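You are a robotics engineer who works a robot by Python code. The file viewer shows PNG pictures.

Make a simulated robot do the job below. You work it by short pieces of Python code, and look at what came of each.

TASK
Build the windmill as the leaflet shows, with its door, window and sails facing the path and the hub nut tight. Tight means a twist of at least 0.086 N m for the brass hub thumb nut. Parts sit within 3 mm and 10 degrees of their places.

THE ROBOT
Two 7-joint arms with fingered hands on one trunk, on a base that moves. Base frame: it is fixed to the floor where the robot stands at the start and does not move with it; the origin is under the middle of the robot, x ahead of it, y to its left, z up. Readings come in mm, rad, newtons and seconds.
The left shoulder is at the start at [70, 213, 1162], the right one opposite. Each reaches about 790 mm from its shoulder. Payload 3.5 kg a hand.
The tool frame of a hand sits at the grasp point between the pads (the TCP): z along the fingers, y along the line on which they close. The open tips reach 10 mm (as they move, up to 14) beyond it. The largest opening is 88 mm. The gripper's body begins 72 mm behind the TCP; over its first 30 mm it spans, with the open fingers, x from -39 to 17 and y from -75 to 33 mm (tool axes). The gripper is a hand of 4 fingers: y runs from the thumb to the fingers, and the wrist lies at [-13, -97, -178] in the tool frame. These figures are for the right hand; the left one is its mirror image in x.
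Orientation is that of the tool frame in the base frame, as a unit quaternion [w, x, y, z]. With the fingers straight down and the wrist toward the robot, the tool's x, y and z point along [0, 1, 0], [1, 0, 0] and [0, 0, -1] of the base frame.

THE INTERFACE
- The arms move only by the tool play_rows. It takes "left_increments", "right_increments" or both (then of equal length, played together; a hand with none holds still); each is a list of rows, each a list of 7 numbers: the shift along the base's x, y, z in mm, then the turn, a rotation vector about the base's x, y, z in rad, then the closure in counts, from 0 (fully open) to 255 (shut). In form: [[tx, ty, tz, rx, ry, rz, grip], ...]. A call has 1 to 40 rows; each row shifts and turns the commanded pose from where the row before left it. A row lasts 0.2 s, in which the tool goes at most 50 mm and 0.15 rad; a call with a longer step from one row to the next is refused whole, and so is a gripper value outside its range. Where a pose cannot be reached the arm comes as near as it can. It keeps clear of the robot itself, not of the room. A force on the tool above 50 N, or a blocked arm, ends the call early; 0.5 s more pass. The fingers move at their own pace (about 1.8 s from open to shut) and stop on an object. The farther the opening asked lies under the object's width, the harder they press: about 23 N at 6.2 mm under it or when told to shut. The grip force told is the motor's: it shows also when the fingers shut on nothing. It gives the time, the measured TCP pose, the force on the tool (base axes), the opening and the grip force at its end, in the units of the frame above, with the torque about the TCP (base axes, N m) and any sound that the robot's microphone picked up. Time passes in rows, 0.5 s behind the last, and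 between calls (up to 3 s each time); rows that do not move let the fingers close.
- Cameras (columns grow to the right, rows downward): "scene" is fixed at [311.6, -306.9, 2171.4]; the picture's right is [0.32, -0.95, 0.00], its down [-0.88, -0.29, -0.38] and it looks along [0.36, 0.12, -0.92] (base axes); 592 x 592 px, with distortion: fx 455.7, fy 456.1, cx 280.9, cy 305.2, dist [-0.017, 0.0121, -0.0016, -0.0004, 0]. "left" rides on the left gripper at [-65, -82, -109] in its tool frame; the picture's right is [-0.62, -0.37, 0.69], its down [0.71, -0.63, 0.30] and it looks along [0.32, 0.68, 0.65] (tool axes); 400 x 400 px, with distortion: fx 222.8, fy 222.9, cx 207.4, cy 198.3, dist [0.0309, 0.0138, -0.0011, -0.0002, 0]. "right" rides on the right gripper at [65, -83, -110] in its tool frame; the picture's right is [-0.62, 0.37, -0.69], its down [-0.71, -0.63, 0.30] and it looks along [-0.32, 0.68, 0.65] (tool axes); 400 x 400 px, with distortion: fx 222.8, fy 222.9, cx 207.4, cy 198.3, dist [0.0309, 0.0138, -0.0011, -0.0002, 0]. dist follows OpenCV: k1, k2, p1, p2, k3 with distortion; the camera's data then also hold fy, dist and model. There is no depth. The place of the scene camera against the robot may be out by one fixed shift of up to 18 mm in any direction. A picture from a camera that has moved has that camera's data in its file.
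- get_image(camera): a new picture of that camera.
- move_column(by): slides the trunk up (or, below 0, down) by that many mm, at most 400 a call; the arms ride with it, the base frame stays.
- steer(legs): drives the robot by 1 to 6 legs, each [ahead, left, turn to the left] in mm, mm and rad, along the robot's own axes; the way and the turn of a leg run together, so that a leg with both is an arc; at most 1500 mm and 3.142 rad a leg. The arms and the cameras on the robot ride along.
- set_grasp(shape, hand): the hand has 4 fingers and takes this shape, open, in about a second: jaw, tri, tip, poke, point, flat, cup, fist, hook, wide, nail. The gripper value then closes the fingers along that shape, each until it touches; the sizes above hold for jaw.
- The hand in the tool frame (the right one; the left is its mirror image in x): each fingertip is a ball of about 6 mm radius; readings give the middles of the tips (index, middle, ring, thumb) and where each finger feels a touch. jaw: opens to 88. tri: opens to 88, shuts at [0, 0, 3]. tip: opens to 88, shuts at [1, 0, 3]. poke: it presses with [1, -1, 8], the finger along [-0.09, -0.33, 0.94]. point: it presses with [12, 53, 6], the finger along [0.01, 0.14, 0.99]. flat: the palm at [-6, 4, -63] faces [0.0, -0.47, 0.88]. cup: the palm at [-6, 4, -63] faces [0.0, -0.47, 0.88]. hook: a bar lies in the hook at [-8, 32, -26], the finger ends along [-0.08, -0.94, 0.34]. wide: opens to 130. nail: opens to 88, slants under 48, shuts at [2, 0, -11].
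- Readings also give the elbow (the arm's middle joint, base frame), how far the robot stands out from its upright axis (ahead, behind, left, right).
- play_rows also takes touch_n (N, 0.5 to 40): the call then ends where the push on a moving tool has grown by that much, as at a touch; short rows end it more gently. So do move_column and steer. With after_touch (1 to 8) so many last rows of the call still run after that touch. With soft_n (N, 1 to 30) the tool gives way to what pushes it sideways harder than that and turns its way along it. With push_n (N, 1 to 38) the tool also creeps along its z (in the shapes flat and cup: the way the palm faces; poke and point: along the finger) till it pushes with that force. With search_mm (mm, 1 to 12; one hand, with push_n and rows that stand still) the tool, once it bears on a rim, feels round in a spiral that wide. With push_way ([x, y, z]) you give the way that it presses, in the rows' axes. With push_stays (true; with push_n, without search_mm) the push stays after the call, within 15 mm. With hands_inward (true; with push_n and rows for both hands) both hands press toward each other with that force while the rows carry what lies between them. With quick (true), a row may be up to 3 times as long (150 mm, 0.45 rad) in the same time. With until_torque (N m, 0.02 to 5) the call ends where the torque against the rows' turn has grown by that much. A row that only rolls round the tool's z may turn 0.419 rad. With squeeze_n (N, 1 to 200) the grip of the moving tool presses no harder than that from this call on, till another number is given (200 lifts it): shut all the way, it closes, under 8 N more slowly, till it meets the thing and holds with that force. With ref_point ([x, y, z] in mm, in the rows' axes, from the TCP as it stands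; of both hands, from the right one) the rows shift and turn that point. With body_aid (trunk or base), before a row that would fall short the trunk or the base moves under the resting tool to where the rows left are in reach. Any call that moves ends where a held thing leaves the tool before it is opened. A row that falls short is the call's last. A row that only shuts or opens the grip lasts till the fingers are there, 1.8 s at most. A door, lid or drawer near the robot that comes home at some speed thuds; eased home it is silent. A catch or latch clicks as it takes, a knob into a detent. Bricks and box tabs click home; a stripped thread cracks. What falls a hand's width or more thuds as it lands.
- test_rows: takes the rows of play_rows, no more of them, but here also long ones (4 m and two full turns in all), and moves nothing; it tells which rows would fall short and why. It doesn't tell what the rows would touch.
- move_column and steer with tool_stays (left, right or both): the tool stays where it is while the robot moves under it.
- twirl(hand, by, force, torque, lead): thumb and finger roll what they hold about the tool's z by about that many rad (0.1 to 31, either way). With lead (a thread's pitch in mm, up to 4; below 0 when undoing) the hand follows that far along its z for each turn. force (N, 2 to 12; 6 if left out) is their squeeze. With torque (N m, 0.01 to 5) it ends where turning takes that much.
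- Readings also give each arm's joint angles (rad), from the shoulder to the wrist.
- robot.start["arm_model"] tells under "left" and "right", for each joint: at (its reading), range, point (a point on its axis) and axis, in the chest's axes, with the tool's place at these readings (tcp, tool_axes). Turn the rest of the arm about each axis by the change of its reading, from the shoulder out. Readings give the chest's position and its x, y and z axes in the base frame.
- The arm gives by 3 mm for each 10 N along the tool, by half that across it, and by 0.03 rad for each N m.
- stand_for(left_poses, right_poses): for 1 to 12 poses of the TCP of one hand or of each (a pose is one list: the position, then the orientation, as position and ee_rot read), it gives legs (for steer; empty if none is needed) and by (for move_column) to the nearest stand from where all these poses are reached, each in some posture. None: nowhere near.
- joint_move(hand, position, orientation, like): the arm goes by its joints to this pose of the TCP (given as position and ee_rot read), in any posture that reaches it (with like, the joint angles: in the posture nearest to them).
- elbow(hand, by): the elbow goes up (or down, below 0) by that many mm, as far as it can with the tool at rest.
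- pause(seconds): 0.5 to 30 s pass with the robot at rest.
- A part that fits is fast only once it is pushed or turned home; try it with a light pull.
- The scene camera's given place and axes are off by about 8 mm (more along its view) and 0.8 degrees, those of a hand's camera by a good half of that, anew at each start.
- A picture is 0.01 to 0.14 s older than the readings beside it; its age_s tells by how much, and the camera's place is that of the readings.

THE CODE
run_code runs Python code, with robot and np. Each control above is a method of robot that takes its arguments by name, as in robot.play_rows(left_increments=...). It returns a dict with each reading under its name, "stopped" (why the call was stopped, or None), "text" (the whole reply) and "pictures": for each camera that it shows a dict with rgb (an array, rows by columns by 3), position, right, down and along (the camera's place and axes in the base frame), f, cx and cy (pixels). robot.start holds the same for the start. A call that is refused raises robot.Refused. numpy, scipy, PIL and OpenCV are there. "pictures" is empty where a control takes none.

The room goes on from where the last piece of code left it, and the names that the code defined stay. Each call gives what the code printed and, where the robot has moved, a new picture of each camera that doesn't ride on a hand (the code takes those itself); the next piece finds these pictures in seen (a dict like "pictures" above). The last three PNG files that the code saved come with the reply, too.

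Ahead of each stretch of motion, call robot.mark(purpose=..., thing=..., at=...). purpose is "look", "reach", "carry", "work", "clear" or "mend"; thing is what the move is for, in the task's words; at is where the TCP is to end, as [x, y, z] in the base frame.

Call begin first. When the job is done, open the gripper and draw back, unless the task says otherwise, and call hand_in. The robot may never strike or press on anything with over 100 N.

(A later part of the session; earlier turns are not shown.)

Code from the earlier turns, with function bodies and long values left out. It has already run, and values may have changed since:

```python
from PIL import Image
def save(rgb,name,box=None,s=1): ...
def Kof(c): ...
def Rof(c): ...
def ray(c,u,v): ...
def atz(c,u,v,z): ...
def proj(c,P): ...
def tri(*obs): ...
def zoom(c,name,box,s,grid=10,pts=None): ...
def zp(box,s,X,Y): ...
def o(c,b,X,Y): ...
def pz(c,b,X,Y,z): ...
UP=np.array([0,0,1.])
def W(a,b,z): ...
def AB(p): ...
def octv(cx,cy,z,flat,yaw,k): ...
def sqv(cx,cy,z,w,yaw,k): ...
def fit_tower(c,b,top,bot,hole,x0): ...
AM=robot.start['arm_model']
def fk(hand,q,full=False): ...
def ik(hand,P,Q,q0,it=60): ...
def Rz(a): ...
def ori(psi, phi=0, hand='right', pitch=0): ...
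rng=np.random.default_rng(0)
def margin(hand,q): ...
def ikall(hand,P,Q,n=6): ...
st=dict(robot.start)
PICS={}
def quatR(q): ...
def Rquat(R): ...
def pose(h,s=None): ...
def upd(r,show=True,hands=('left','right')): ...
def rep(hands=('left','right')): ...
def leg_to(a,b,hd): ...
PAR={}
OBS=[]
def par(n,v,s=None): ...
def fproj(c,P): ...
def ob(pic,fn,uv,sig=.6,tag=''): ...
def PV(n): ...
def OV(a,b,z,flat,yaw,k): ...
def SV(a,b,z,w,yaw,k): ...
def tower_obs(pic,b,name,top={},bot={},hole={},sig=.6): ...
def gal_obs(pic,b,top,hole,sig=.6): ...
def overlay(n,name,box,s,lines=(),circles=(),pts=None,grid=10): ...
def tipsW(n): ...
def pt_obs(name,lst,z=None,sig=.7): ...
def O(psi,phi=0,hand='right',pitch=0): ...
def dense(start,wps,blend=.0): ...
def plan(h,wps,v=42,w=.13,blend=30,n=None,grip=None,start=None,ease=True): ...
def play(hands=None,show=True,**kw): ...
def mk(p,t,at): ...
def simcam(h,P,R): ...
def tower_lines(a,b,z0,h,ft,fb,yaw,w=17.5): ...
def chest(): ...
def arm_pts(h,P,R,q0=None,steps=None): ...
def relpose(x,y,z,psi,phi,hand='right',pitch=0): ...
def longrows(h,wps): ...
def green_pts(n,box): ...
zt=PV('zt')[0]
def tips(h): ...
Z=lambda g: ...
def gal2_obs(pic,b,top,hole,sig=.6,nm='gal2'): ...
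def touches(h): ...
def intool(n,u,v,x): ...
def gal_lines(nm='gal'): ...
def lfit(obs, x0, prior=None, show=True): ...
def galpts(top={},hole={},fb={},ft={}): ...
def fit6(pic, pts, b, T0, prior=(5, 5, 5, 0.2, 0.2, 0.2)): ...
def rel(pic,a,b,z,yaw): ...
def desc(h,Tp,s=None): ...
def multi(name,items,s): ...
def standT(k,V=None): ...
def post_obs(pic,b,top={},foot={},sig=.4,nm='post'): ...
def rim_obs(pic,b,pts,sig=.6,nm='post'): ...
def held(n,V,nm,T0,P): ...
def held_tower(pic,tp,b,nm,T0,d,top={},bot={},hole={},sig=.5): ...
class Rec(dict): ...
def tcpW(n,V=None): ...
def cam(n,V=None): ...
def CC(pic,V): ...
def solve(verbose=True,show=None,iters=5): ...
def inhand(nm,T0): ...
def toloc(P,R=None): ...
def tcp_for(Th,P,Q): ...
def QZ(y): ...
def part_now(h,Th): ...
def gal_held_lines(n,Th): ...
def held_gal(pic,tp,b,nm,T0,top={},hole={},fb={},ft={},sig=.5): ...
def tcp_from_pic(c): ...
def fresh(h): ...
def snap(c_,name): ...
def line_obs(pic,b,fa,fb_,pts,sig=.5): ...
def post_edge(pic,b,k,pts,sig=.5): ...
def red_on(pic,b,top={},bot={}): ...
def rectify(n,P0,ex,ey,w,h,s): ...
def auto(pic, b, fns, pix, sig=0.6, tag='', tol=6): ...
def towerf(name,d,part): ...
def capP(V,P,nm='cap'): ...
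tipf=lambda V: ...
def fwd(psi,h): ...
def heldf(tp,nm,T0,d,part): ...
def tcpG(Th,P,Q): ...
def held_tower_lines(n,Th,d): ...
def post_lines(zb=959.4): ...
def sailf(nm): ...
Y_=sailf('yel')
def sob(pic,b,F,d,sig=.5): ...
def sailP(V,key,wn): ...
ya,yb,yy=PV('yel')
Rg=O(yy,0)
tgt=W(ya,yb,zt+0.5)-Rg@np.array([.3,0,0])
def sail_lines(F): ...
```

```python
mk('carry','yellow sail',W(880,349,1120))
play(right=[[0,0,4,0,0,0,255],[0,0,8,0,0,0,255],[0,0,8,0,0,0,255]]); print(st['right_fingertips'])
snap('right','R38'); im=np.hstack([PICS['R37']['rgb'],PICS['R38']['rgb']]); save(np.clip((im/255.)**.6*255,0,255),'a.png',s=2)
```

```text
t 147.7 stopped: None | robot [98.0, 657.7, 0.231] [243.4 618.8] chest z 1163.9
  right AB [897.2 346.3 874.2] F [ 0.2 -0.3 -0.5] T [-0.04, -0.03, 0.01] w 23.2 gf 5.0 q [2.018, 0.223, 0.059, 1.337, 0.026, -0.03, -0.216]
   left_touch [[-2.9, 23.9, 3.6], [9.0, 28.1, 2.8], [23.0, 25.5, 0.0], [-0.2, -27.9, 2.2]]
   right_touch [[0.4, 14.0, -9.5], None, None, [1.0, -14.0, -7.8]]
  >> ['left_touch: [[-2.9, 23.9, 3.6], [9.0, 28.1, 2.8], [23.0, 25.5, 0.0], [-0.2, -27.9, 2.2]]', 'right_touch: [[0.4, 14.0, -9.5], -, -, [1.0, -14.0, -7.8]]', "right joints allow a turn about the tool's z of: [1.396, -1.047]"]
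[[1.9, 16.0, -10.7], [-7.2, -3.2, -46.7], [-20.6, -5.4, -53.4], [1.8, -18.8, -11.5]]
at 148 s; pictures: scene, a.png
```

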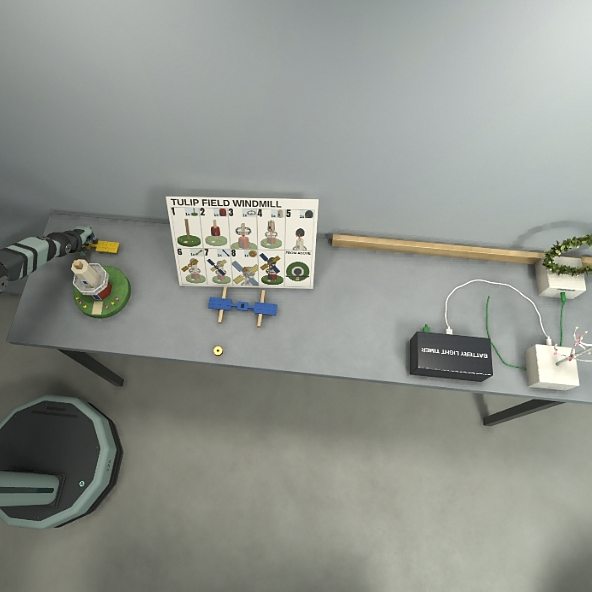

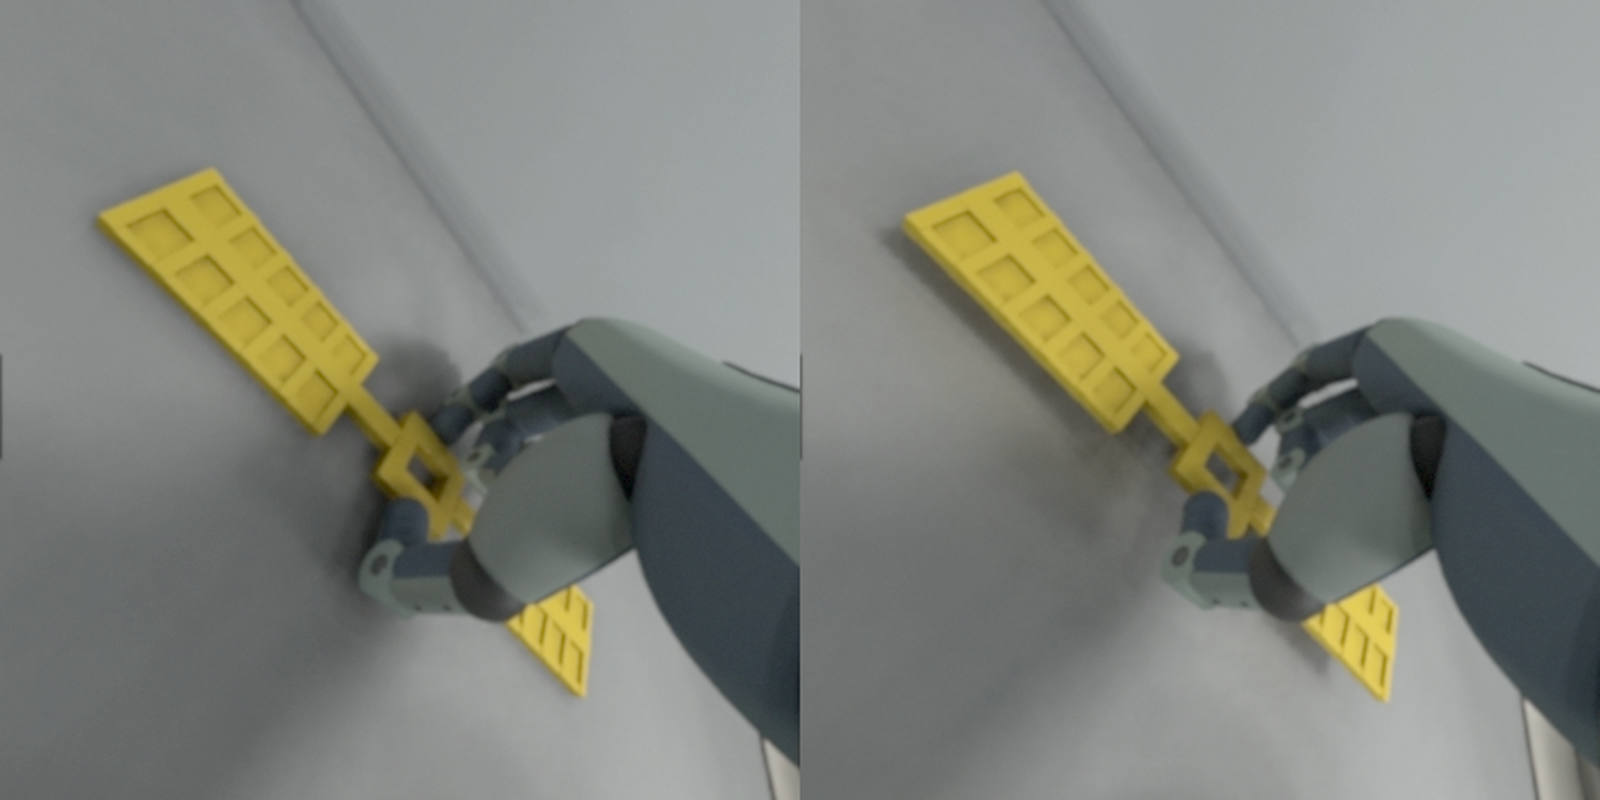

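```python
def HOR(yaw,roll):
    # tool z level along yaw (deg, from the frame's x), tool y up and rolled toward the left by roll
    r=np.radians(roll); z=np.array([1,0,0.]); y=np.array([0,np.sin(r),np.cos(r)]); return Rz(np.radians(yaw))@np.array([np.cross(y,z),y,z]).T
def relH(x,y,z,yaw,roll):
    rx,ry,rh=st['robot x, y, heading']; return np.array([rx,ry,0])+Rz(rh)@np.array([x,y,z]),Rz(rh)@HOR(yaw,roll)
p,R=pose('right')
wr=[(p+UP*130,R),(W(850,365,1130),O(0,0,pitch=20)),relH(450,-230,1130,4,45)]
for (px,py_) in [(592,60),(592,0),(620,60),(570,60)]:
    ext=[relH(px-120,py_-8,1061,4.4,45),relH(px-25,py_-2,1061,4.4,45),relH(px-120,py_-8,1061,4.4,45),relpose(px-4,py_-444,950,0,0),relpose(px-4,py_-444,870,0,0),relpose(px-4,py_-444,1000,0,0),relH(px-130,py_-150,1080,4.4,-45),relH(px-120,py_-8,1061,4.4,-45),relH(px-30,py_-2,1061,4.4,-45)]
    t=robot.test_rows(right_increments=longrows('right',wr+ext[:3]))['text'].split('\n')[0][:200]
    t2=robot.test_rows(right_increments=longrows('right',[(p+UP*130,R)]+ext[3:]))['text'].split('\n')[0][:200]
    t3=robot.test_rows(left_increments=longrows('left',[relpose(px,py_+60,1110,49,0,'left'),relpose(px+7,py_,1095,49,0,'left'),relpose(px+7,py_,1060,49,0,'left')]))['text'].split('\n')[0][:200]
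    print(px,py_,'\n  yellow:',t,'\n  blue:',t2,'\n  cap:',t3)
```

```text
592 60 
  yellow: right hand would fall short: row 4, 5, 6 (row 4: joint 5, 7 at its end (1 is at the shoulder); short by 288.0 mm and 0.0 rad; another posture of the arm reaches the last pose; with body_aid the robot  
  blue: right hand would fall short: row 6, 7 (row 6: the arm would meet the robot's body; short by 84.0 mm and 0.0 rad; the last pose is in reach with the trunk moved by -500.0 mm; with body_aid the robot lo 
  cap: left hand would fall short: row 2 (row 2: the arm would meet the robot's body; short by 19.0 mm and 0.0 rad; another posture of the arm reaches the last pose; with body_aid the robot looks for a place
592 0 
  yellow: right hand would fall short: row 4, 5, 6 (row 4: joint 5, 7 at its end (1 is at the shoulder); short by 231.0 mm and 0.0 rad; another posture of the arm reaches the last pose; with body_aid the robot  
  blue: right hand would fall short: row 6, 7 (row 6: the arm would meet the robot's body; short by 22.0 mm and 0.0 rad; the last pose is in reach with the trunk moved by -250.0 mm; with body_aid the robot lo 
  cap: left hand would fall short: row 1, 2, 3 (row 1: the arm would meet the robot's body; short by 22.0 mm and 0.0 rad; the last pose is in reach with the trunk moved by 100.0 mm; with body_aid the robot l
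620 60 
  yellow: right hand would fall short: row 4, 5, 6 (row 4: joint 5, 7 at its end (1 is at the shoulder); short by 292.0 mm and 0.0 rad; another posture of the arm reaches the last pose; with body_aid the robot  
  blue: right hand would fall short: row 6, 7 (row 6: the arm would meet the robot's body; short by 84.0 mm and 0.0 rad; the last pose is in reach with the trunk moved by 100.0 mm; with body_aid the robot loo 
  cap: left hand would fall short: row 2, 3 (row 2: the arm would meet the robot's body; short by 40.0 mm and 0.0 rad; another posture of the arm reaches the last pose; with body_aid the robot looks for a pl
570 60 
  yellow: right hand would fall short: row 4, 5, 6 (row 4: joint 5, 7 at its end (1 is at the shoulder); short by 288.0 mm and 0.0 rad; another posture of the arm reaches the last pose; with body_aid the robot  
  blue: right hand would fall short: row 5, 6, 7 (row 5: joint 4 at its end (1 is at the shoulder); short by 163.0 mm and 0.82 rad; the last pose is in reach with the trunk moved by -450.0 mm; with body_aid t 
  cap: every row is in reach
at 148 s; pictures: scene
```

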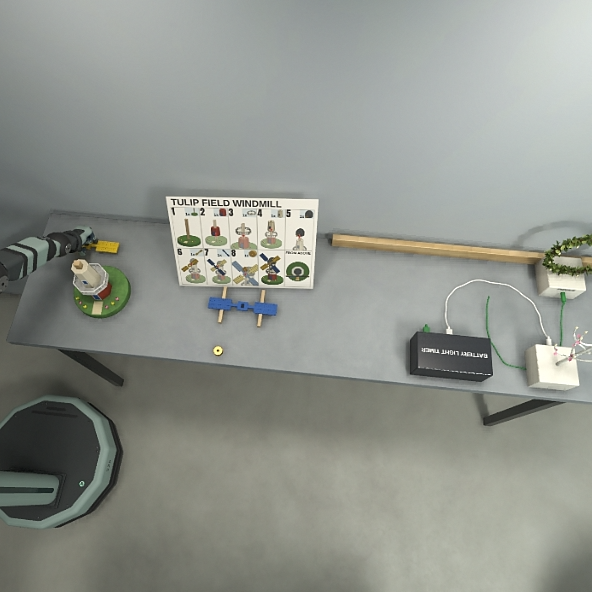

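```python
def best_post(h,P,Q,n=14):
    rg=np.array(AM[h]['range']); out=[]
    for k in range(n):
        q,ok=ik(h,P,Q,rng.uniform(rg[:,0],rg[:,1]) if k else np.array(AM[h]['at']),50)
        if ok: out.append(q)
    return out
for roll in (45,-45):
  for (x,y_,dz) in [(540,-213,-100),(600,-213,-100),(600,-100,-100),(600,0,-100),(660,-100,-100),(600,-213,50)]:
    sols=best_post('right',np.array([x,y_,dz]),HOR(4,roll))
    sols.sort(key=lambda q:-margin('right',q))
    print(roll,x,y_,dz,[(q.round(1).tolist(),fk('right',q,True)[2][3].round().tolist()) for q in sols[:2]])
```

```text
code7:24: RuntimeWarning: divide by zero encountered in scalar divide
  n=np.abs(dq).max(); q=np.clip(q+dq*min(1,.3/n),lo,hi)
45 540 -213 -100 [([1.0, 1.2, 1.5, 2.0, -1.0, -0.1, -2.9], [178.0, -478.0, -78.0]), ([1.6, 1.0, 0.6, 2.0, -1.4, 0.1, -2.8], [240.0, -454.0, -15.0])]
45 600 -213 -100 []
45 600 -100 -100 [([0.4, 0.6, 2.5, 1.9, -0.2, -0.0, 2.9], [196.0, -357.0, -225.0]), ([0.4, 0.6, 2.5, 1.9, -0.2, -0.0, 2.9], [195.0, -355.0, -228.0])]
45 600 0 -100 [([2.0, -0.3, 0.4, 1.7, 1.1, 1.8, 0.1], [337.0, -124.0, 84.0]), ([0.4, 0.2, 2.5, 1.8, -0.2, 0.0, 2.6], [208.0, -260.0, -257.0])]
45 660 -100 -100 [([1.6, 0.4, 0.6, 1.4, -1.4, 0.5, -2.5], [342.0, -326.0, -13.0]), ([1.0, 0.7, 1.7, 1.5, -0.8, 0.0, -2.9], [282.0, -376.0, -124.0])]
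45 600 -213 50 [([2.3, 0.8, 0.2, 1.9, -1.3, 0.4, -2.4], [243.0, -419.0, 123.0]), ([2.3, 0.8, 0.2, 1.9, -1.3, 0.4, -2.3], [244.0, -418.0, 123.0])]
-45 540 -213 -100 [([0.4, 0.5, 2.2, 2.0, -1.4, 0.2, -2.4], [186.0, -327.0, -247.0])]
-45 600 -213 -100 [([0.4, 0.3, 2.4, 1.8, -1.1, 0.1, -2.3], [197.0, -284.0, -257.0])]
-45 600 -100 -100 []
-45 600 0 -100 [([0.6, -0.3, 2.1, 1.2, -1.4, -0.0, -2.4], [240.0, -115.0, -220.0]), ([0.6, -0.3, 2.1, 1.2, -1.4, -0.0, -2.4], [240.0, -116.0, -220.0])]
-45 660 -100 -100 [([1.7, 0.1, 0.7, 1.5, 0.0, 1.9, 0.1], [362.0, -234.0, 25.0]), ([1.6, 0.2, 1.0, 1.4, 0.7, 1.9, 0.5], [363.0, -239.0, -0.0])]
-45 600 -213 50 [([2.4, 0.2, 0.1, 2.0, -1.0, 1.8, -0.4], [291.0, -266.0, 187.0])]
at 148 s; pictures: none, as the robot has not moved
```

```python
import warnings; warnings.filterwarnings('ignore')
p,R=pose('right')
def tr(h,w): 
    t=robot.test_rows(**{h+'_increments':longrows(h,w)})['text'].split('\n')[0]; return 'ok' if 'every' in t else t[28:150]
for (px,py_) in [(640,-213),(640,-300),(700,-213),(700,-120),(600,-260),(700,-300)]:
    wr=[(p+UP*130,R),(W(870,365,1130),O(-20,15)),relpose(560,-270,1130,-70,55),relH(px-130,py_-30,1100,4,-110)]
    ext=[relH(px-120,py_-8,1061,4.4,-135),relH(px-25,py_-2,1061,4.4,-135)]
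    e2=[relH(px-120,py_-8,1061,4.4,-45),relH(px-25,py_-2,1061,4.4,-45)]
    print(px,py_,'\n  yellow:',tr('right',wr+ext),'\n  blue:',tr('right',wr+e2))
for roll in (-135,-90,-45):
  for (x,y_,dz) in [(560,-213,-100),(620,-260,-100),(620,-260,0),(620,-260,100),(620,-350,-100)]:
    sols=best_post('right',np.array([x,y_,dz]),HOR(4,roll),10)
    sols.sort(key=lambda q:-margin('right',q))
    print(roll,x,y_,dz,[(q.round(1).tolist(),fk('right',q,True)[2][3].round().tolist()) for q in sols[:2]])
```

```text
640 -213 
  yellow:  row 4, 5 (row 4: joint 5, 7 at its end (1 is at the shoulder); short by 12.0 mm and 0.122 rad; another posture of the arm 
  blue:  row 4, 5, 6 (row 4: joint 5, 7 at its end (1 is at the shoulder); short by 12.0 mm and 0.122 rad; another posture of the 
640 -300 
  yellow:  row 4 (row 4: joint 5, 7 at its end (1 is at the shoulder); short by 5.0 mm and 0.035 rad; another posture of the arm rea 
  blue:  row 4, 5, 6 (row 4: joint 5, 7 at its end (1 is at the shoulder); short by 5.0 mm and 0.035 rad; another posture of the a
700 -213 
  yellow: ok 
  blue:  row 5, 6 (row 5: joint 5, 7 at its end (1 is at the shoulder); short by 35.0 mm and 0.855 rad; another posture of the arm
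700 -120 
  yellow: ok 
  blue:  row 5, 6 (row 5: the arm would meet the robot's body; short by 46.0 mm and 1.134 rad; another posture of the arm reaches 
600 -260 
  yellow:  row 4, 5 (row 4: joint 4 at its end (1 is at the shoulder); short by 29.0 mm and 0.244 rad; another posture of the arm re 
  blue:  row 4, 5, 6 (row 4: joint 4 at its end (1 is at the shoulder); short by 29.0 mm and 0.244 rad; another posture of the arm
700 -300 
  yellow: ok 
  blue:  row 5, 6 (row 5: joint 5, 7 at its end (1 is at the shoulder); short by 32.0 mm and 0.803 rad; another posture of the arm
-135 560 -213 -100 [([1.1, 0.8, 1.8, 2.2, -0.6, 1.8, 0.1], [270.0, -410.0, -91.0])]
-135 620 -260 -100 [([2.2, 0.4, 0.7, 1.9, 1.1, 0.7, 2.5], [302.0, -325.0, 143.0]), ([1.0, 0.7, 2.0, 1.9, -1.2, 1.6, -0.7], [279.0, -377.0, -128.0])]
-135 620 -260 0 [([2.5, 0.5, 0.7, 1.9, 1.1, 0.5, 2.4], [257.0, -326.0, 198.0]), ([2.3, 0.6, 0.9, 1.9, 1.3, 0.6, 2.3], [269.0, -349.0, 170.0])]
-135 620 -260 100 [([2.6, 0.4, 0.8, 1.7, 1.2, 0.3, 2.2], [220.0, -321.0, 230.0]), ([1.2, 0.5, 2.5, 1.8, -0.6, 1.9, -0.6], [328.0, -338.0, -64.0])]
-135 620 -350 -100 [([2.2, 0.8, 0.7, 1.9, 0.8, 0.8, 2.0], [251.0, -414.0, 120.0]), ([2.3, 0.7, 0.5, 1.9, 0.8, 0.8, 2.1], [255.0, -396.0, 140.0])]
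-90 560 -213 -100 [([0.4, 0.0, 2.5, 2.0, -1.4, 0.4, -2.3], [199.0, -202.0, -265.0]), ([1.8, 0.7, 0.9, 2.1, -0.3, 2.0, 0.4], [313.0, -376.0, 34.0])]
-90 620 -260 -100 [([2.1, -0.3, 0.1, 1.8, 1.4, 0.7, 2.8], [332.0, -135.0, 109.0]), ([0.6, 0.3, 2.4, 1.8, -1.4, 0.7, -1.9], [243.0, -277.0, -230.0])]
-90 620 -260 0 [([1.6, 0.9, 1.4, 2.0, -0.1, 1.7, 0.0], [277.0, -423.0, 9.0]), ([1.7, 0.9, 1.4, 2.0, -0.2, 1.7, -0.0], [277.0, -423.0, 12.0])]
-90 620 -260 100 [([1.5, 0.8, 1.9, 1.9, -0.2, 1.7, -0.5], [288.0, -412.0, -4.0]), ([2.5, 0.2, 0.7, 1.8, 1.4, 0.7, 2.0], [252.0, -266.0, 226.0])]
-90 620 -350 -100 [([1.9, 0.9, 0.8, 1.9, 0.5, 1.5, 1.0], [265.0, -428.0, 56.0]), ([1.9, 0.8, 0.9, 1.8, 1.1, 1.5, 1.6], [288.0, -404.0, 54.0])]
-45 560 -213 -100 [([0.2, 0.3, 2.5, 2.0, -1.1, 0.1, -2.4], [157.0, -277.0, -275.0])]
-45 620 -260 -100 [([0.5, 0.5, 2.3, 1.7, -1.2, 0.3, -2.1], [218.0, -340.0, -222.0]), ([0.6, 0.6, 2.1, 1.7, -1.3, 0.3, -2.0], [229.0, -351.0, -208.0])]
-45 620 -260 0 [([2.3, 0.4, 0.3, 1.9, -0.1, 1.7, 0.2], [294.0, -331.0, 151.0]), ([2.3, 0.4, 0.2, 1.9, -0.3, 1.7, 0.1], [296.0, -319.0, 156.0])]
-45 620 -260 100 [([2.4, 0.6, 0.6, 2.0, 0.2, 1.5, 0.2], [246.0, -379.0, 170.0]), ([2.2, 0.7, 0.9, 1.9, 1.1, 1.6, 0.8], [270.0, -377.0, 142.0])]
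-45 620 -350 -100 [([0.5, 0.8, 2.3, 1.7, -1.1, 0.3, -1.8], [194.0, -400.0, -193.0]), ([2.0, 0.3, -0.1, 1.7, -0.3, 1.8, 0.5], [331.0, -309.0, 95.0])]
at 148 s; pictures: scene
```

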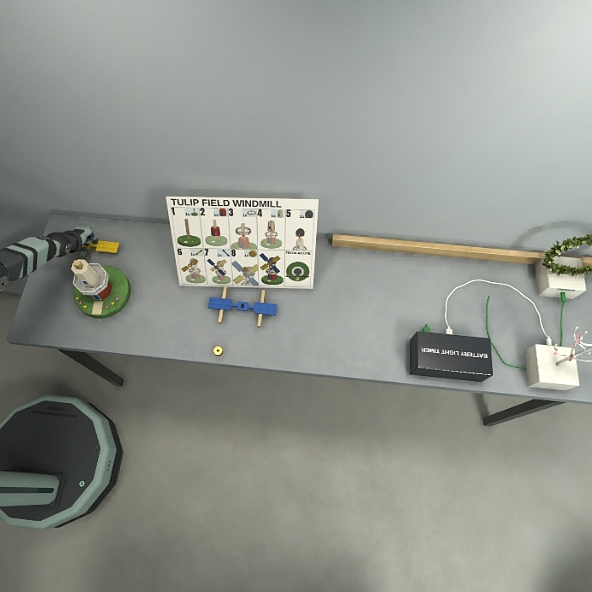

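```python
for (px,py_) in [(700,-130),(680,-160),(720,-160),(700,-200)]:
  for dz in (0,120):
    wr=[(p+UP*130,R),(W(870,365,1130),O(-20,15)),relpose(590,-270,1130+dz/2,-70,55),relH(px-120,py_-40,1090+dz,4,-120)]
    ext=[relH(px-110,py_-8,1061+dz,4.4,-135),relH(px-20,py_-2,1061+dz,4.4,-135)]
    wb=[(p+UP*130,R),relpose(590,-330,1050+dz,0,0),relpose(590,-280,1080+dz,-20,20,pitch=45)]
    e2=[relH(px-110,py_-8,1061+dz,4.4,-45),relH(px-20,py_-2,1061+dz,4.4,-45)]
    e3=[relH(px-110,py_-8,1061+dz,4.4,-70),relH(px-20,py_-2,1061+dz,4.4,-70)]
    print(px,py_,dz,'| yellow:',tr('right',wr+ext)[:70],'| blue:',tr('right',wb+e2)[:70],'| nut:',tr('right',wb+e3)[:70])
```

```text
700 -130 0 | yellow: ok | blue:  row 4 (row 4: joint 6 at its end (1 is at the shoulder); short by 21. | nut:  row 4 (row 4: joint 6 at its end (1 is at the shoulder); short by 10.
700 -130 120 | yellow: ok | blue:  row 4, 5 (row 4: the arm would meet the robot's body; short by 63.0 m | nut:  row 4, 5 (row 4: the arm would meet the robot's body; short by 47.0 m
680 -160 0 | yellow: ok | blue:  row 4 (row 4: joint 6 at its end (1 is at the shoulder); short by 21. | nut:  row 4 (row 4: joint 6 at its end (1 is at the shoulder); short by 12.
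680 -160 120 | yellow: ok | blue:  row 4, 5 (row 4: the arm would meet the robot's body; short by 52.0 m | nut:  row 4, 5 (row 4: the arm would meet the robot's body; short by 36.0 m
720 -160 0 | yellow: ok | blue: ok | nut: ok
720 -160 120 | yellow: ok | blue:  row 4, 5 (row 4: the arm would meet the robot's body; short by 43.0 m | nut:  row 4, 5 (row 4: the arm would meet the robot's body; short by 28.0 m
700 -200 0 | yellow: ok | blue:  row 4 (row 4: joint 6 at its end (1 is at the shoulder); short by 4.0 | nut: ok
700 -200 120 | yellow: ok | blue: ok | nut:  row 4, 5 (row 4: the arm would meet the robot's body; short by 15.0 m
at 148 s; pictures: scene
```

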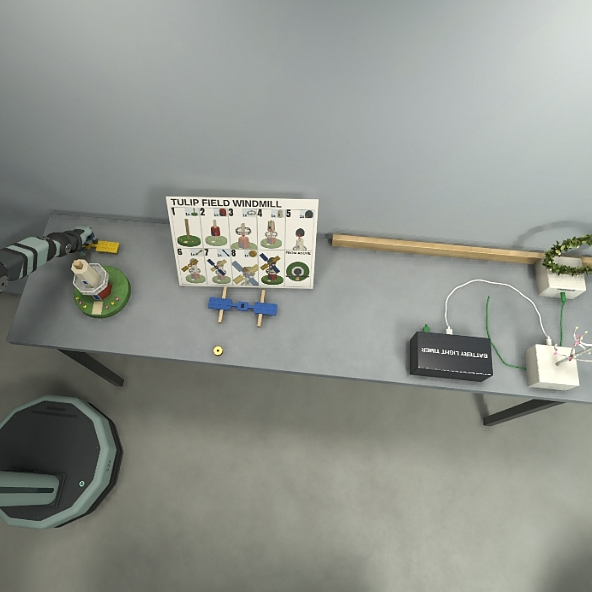

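```python
print(rep())
```

```text
t 147.7 stopped: None | robot [98.0, 657.7, 0.231] [243.4 618.8] chest z 1163.9
  left AB [ 737.8  878.7 1140.2] F [-0.8  0.6 -1.4] T [0.01, 0.01, 0.03] w 44.2 gf 15.9 q [2.745, 0.323, 0.639, 1.847, 1.274, -0.351, 0.367]
  right AB [897.2 346.3 874.2] F [ 0.2 -0.3 -0.5] T [-0.04, -0.03, 0.01] w 23.2 gf 5.0 q [2.018, 0.223, 0.059, 1.337, 0.026, -0.03, -0.216]
   left_touch [[-2.9, 23.9, 3.6], [9.0, 28.1, 2.8], [23.0, 25.5, 0.0], [-0.2, -27.9, 2.2]]
   right_touch [[0.4, 14.0, -9.5], None, None, [1.0, -14.0, -7.8]]
None
at 148 s; pictures: none, as the robot has not moved
```

```python
for k in ['cap','cap_d','ax_d','cream_d','sail_d','yel','yel_w','blu','blu_w','nut','post','post_d']:
    print(k,PV(k))
print(list(PICS.keys()))
import inspect
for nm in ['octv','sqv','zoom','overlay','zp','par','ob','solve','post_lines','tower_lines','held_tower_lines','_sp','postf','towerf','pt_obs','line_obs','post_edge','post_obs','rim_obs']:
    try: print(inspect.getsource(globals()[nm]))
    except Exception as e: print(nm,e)
zoom(PICS['L34'],'a.png',(0,0,400,400),2.5)
zoom(PICS['R38'],'b.png',(0,0,400,400),2.5)
```

```text
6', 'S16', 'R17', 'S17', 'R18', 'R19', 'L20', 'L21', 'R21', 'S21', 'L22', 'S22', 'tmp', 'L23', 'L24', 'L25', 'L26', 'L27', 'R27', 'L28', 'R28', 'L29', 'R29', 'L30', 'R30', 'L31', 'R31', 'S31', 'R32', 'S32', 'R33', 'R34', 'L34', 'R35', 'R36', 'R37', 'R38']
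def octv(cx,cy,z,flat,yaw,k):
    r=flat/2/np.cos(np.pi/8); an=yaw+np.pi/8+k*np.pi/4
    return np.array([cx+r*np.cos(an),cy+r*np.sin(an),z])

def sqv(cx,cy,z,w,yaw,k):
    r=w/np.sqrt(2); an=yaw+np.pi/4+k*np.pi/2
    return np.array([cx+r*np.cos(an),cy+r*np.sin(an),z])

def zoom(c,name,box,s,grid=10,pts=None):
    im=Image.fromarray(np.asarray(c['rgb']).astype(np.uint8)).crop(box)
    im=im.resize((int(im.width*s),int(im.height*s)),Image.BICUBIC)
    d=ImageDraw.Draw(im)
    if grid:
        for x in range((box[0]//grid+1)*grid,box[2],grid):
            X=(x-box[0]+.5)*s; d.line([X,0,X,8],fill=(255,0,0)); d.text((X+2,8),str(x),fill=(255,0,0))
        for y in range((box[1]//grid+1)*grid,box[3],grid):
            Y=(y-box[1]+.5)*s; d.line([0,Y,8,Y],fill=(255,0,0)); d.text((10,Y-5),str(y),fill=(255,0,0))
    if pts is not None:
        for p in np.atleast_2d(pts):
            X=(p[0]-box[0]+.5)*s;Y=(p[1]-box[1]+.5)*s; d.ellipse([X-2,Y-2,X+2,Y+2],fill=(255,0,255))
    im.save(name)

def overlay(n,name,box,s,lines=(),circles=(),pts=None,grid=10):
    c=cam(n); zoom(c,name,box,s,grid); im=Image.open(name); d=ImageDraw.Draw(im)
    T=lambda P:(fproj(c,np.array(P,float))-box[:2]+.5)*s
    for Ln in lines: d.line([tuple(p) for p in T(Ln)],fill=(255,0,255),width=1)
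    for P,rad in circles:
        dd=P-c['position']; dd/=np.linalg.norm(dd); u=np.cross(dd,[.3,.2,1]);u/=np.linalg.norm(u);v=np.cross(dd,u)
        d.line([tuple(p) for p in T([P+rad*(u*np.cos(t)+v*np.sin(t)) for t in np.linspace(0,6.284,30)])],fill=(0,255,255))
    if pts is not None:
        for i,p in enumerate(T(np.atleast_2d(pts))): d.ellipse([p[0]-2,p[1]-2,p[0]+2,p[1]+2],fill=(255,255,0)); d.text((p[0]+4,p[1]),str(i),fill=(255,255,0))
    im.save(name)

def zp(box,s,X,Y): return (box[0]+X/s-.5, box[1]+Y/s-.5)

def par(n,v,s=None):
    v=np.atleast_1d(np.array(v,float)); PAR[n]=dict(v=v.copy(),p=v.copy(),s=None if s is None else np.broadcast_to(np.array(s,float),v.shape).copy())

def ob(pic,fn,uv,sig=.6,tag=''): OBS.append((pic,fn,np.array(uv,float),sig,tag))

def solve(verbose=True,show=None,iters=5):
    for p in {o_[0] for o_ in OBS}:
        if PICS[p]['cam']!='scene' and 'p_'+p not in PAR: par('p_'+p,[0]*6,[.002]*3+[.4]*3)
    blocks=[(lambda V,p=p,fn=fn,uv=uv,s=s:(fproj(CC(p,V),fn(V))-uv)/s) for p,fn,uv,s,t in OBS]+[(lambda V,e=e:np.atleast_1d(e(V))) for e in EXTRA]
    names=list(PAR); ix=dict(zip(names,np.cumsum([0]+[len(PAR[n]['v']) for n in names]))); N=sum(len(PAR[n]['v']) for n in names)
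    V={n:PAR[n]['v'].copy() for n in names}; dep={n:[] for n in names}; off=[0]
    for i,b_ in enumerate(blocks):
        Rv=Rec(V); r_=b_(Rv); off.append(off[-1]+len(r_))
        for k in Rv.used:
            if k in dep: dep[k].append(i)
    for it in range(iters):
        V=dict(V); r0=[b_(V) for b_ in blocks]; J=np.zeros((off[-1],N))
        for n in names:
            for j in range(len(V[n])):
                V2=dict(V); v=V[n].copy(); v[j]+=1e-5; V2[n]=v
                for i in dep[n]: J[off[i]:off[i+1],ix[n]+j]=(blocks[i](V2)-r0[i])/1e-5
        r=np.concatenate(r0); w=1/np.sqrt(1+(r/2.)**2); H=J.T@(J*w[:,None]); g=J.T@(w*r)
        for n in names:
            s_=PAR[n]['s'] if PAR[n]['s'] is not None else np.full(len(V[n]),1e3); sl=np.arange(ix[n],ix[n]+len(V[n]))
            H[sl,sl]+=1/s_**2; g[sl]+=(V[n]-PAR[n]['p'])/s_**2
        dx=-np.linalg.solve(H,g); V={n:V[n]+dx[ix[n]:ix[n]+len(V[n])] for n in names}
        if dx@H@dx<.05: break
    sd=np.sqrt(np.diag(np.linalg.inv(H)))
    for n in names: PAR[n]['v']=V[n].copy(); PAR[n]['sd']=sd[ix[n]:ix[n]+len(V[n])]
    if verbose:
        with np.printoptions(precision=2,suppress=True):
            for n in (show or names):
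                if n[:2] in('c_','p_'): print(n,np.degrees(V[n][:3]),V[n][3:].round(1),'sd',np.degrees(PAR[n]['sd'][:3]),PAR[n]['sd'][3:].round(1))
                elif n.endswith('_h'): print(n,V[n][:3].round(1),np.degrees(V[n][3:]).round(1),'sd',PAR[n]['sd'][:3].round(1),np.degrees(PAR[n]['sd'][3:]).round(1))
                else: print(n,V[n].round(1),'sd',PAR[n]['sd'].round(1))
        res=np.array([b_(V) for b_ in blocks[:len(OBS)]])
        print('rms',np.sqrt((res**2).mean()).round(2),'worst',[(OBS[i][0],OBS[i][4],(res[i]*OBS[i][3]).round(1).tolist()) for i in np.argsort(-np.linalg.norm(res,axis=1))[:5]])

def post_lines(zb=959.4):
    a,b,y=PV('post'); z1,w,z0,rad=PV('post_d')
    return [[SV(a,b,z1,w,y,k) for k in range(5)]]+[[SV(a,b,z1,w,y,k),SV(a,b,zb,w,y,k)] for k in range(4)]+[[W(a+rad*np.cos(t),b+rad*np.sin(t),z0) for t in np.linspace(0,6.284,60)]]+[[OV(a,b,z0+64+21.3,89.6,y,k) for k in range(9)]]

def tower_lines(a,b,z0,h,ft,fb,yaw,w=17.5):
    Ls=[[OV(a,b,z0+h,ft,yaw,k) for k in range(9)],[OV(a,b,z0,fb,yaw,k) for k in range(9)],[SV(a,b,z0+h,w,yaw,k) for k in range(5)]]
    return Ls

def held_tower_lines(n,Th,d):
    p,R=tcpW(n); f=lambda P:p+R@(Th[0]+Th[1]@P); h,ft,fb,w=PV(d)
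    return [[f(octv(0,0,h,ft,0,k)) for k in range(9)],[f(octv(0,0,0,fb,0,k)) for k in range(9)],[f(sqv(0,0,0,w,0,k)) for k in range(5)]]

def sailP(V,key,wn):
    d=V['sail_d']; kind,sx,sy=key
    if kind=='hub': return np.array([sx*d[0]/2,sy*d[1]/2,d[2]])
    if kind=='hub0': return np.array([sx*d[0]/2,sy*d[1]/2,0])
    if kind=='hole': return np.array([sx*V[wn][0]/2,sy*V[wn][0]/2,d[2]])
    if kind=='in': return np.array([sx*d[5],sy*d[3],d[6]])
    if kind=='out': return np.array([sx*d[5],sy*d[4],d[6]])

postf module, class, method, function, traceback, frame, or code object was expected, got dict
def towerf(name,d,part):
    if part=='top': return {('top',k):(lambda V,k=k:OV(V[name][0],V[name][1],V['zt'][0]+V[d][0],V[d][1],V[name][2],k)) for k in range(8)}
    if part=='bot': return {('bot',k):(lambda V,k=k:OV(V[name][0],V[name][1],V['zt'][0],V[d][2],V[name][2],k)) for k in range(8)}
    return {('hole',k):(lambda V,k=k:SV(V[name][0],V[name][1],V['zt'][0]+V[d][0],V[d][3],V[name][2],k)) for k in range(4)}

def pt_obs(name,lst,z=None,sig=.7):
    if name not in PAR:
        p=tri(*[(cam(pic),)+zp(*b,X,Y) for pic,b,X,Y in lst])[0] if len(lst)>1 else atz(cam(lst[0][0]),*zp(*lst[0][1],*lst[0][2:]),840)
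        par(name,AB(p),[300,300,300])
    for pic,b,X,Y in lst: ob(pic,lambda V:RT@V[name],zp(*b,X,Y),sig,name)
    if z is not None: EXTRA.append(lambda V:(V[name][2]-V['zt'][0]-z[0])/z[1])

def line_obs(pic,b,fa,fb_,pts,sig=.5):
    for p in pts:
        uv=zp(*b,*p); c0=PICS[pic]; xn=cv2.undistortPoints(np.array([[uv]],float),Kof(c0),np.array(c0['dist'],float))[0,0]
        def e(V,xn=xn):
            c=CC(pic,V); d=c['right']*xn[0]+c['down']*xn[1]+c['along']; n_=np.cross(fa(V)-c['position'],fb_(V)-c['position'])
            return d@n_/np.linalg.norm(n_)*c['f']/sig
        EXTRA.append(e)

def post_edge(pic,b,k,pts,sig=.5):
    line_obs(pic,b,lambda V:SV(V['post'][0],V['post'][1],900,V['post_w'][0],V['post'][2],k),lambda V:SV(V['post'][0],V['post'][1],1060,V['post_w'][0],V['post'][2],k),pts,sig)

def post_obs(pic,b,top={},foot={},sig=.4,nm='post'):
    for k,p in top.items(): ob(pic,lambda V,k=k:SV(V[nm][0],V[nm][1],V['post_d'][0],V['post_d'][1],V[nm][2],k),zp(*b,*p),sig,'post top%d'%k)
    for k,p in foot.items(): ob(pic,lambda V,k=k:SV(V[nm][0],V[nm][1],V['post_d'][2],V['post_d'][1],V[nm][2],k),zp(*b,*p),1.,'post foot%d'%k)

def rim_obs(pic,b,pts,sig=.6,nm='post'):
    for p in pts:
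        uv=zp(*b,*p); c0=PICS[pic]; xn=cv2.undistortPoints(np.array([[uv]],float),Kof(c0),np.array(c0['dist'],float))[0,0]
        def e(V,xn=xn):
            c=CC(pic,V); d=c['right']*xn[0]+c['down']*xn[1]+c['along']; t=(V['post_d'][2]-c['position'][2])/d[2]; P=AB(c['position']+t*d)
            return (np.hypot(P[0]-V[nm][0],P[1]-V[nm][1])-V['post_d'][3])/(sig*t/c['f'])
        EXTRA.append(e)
at 148 s; pictures: a.png, b.png
```

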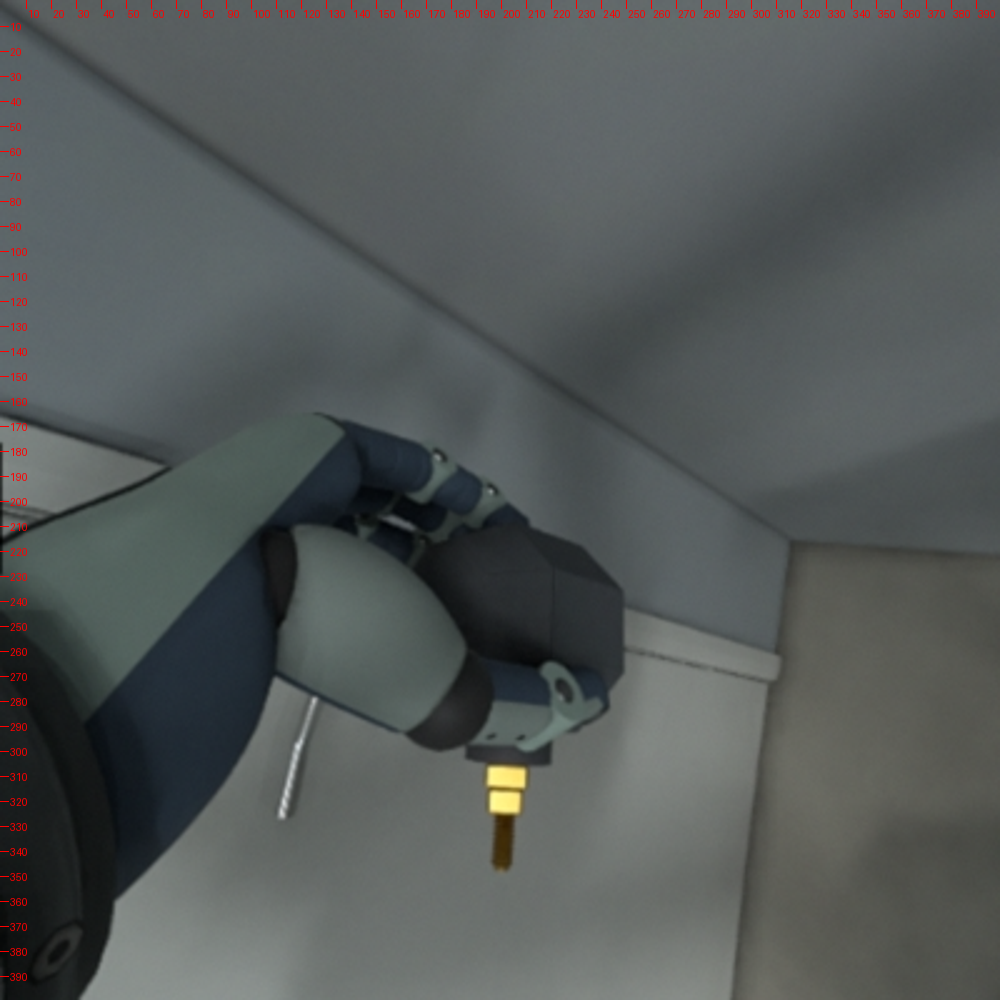

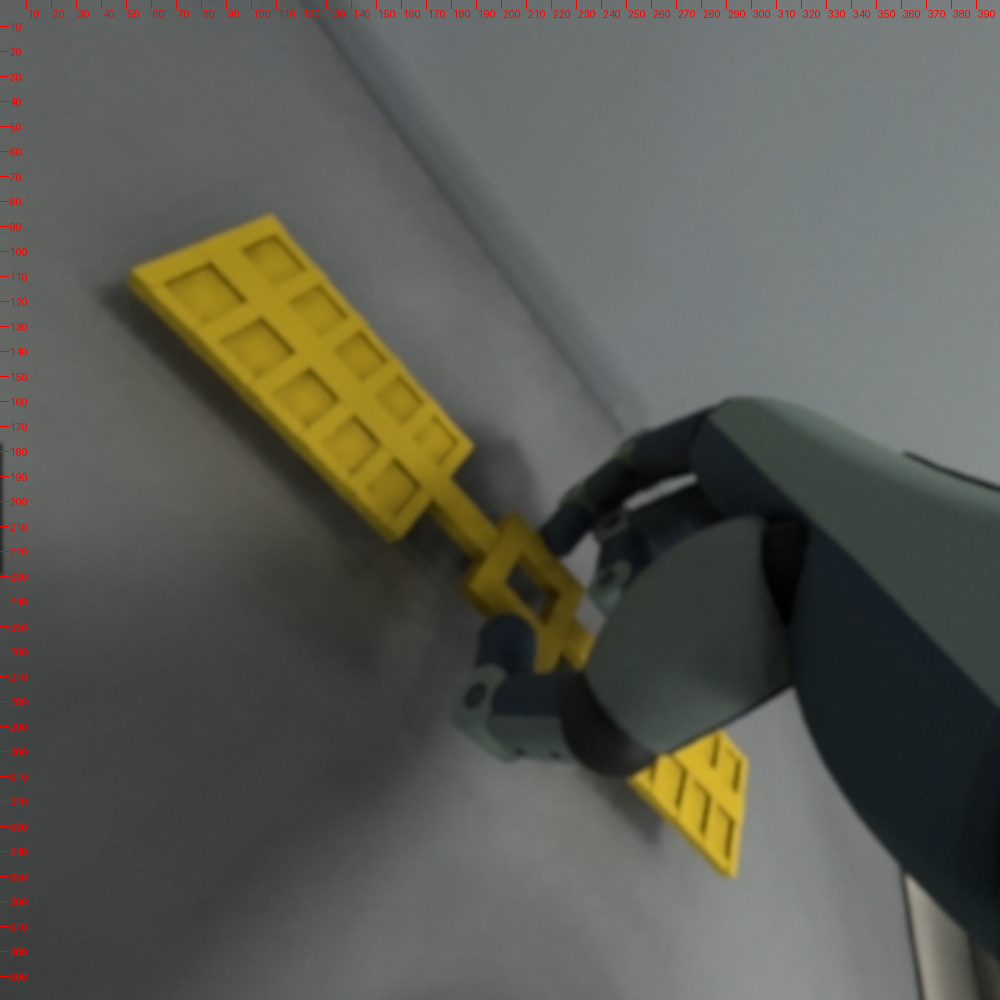

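```python
for k in ['cap','cap_d','ax_d','cream_d','sail_d','yel','yel_w','blu','blu_w','nut','post','post_d']:
    print(k,PV(k).round(1))
snap('left','L39'); snap('right','R39'); snap('scene','S39')
b=(150,190,270,360)
ims=[]
for n in ['L29','L30','L31','L34','L39']:
    zoom(PICS[n],'t.png',b,4); ims.append(Image.open('t.png').copy())
Wd=sum(i.width for i in ims[:3]); im=Image.new('RGB',(Wd,ims[0].height*2))
for i,m in enumerate(ims): im.paste(m,((i%3)*m.width,(i//3)*m.height))
im.save('a.png')
zoom(PICS['S39'],'b.png',(0,0,592,592),2,grid=50)
print([ (o[0],o[4]) for o in OBS if 'cap' in o[4] or 'ax' in o[4]])
```

```text
cap [706.8  -0.4  24.6]
cap_d [30.6 54.5 54.1 17.4]
ax_d [60.3 15.6]
cream_d [84.5 45.3 53.8 17.3]
sail_d [ 28.7  32.5   6.   36.1 105.   18.2   5.4]
yel [898.  347.7  -1. ]
yel_w [11.5 16.6]
blu [ 738.1 -185.6   -0.7   12.2]
blu_w [12.7 10. ]
nut [ 591.6 -131.1  871.2]
post [742.2 258.7   4.4]
post_d [1067.8   15.2  887.7   84. ]
[('L0', 'axle tip'), ('R0', 'axle tip'), ('S0', 'axle tip'), ('R15', 'axle tip'), ('R21', 'cap top1'), ('R21', 'cap top0'), ('R21', 'cap top7'), ('R21', 'cap top6'), ('R21', 'cap top2'), ('R21', 'cap bot2'), ('R21', 'cap bot5'), ('R0', 'cap top1'), ('R0', 'cap top6'), ('R0', 'cap bot2'), ('R0', 'cap bot5'), ('R16', 'cap bot7'), ('R16', 'cap bot0'), ('R16', 'cap bot1'), ('R16', 'cap bot2'), ('R21', 'axle'), ('R0', 'axle'), ('R16', 'axle'), ('L27', 'axle'), ('L0', 'axle'), ('S0', 'axle'), ('L28', "cap('bot', 7)"), ('L28', "cap('bot', 6)"), ('L28', "cap('bot', 5)"), ('L28', "cap('bot', 4)"), ('L28', "cap('top', 7)"), ('L28', "cap('top', 0)"), ('L28', "cap('top', 3)")]
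at 148 s; pictures: t.png, a.png, b.png
```

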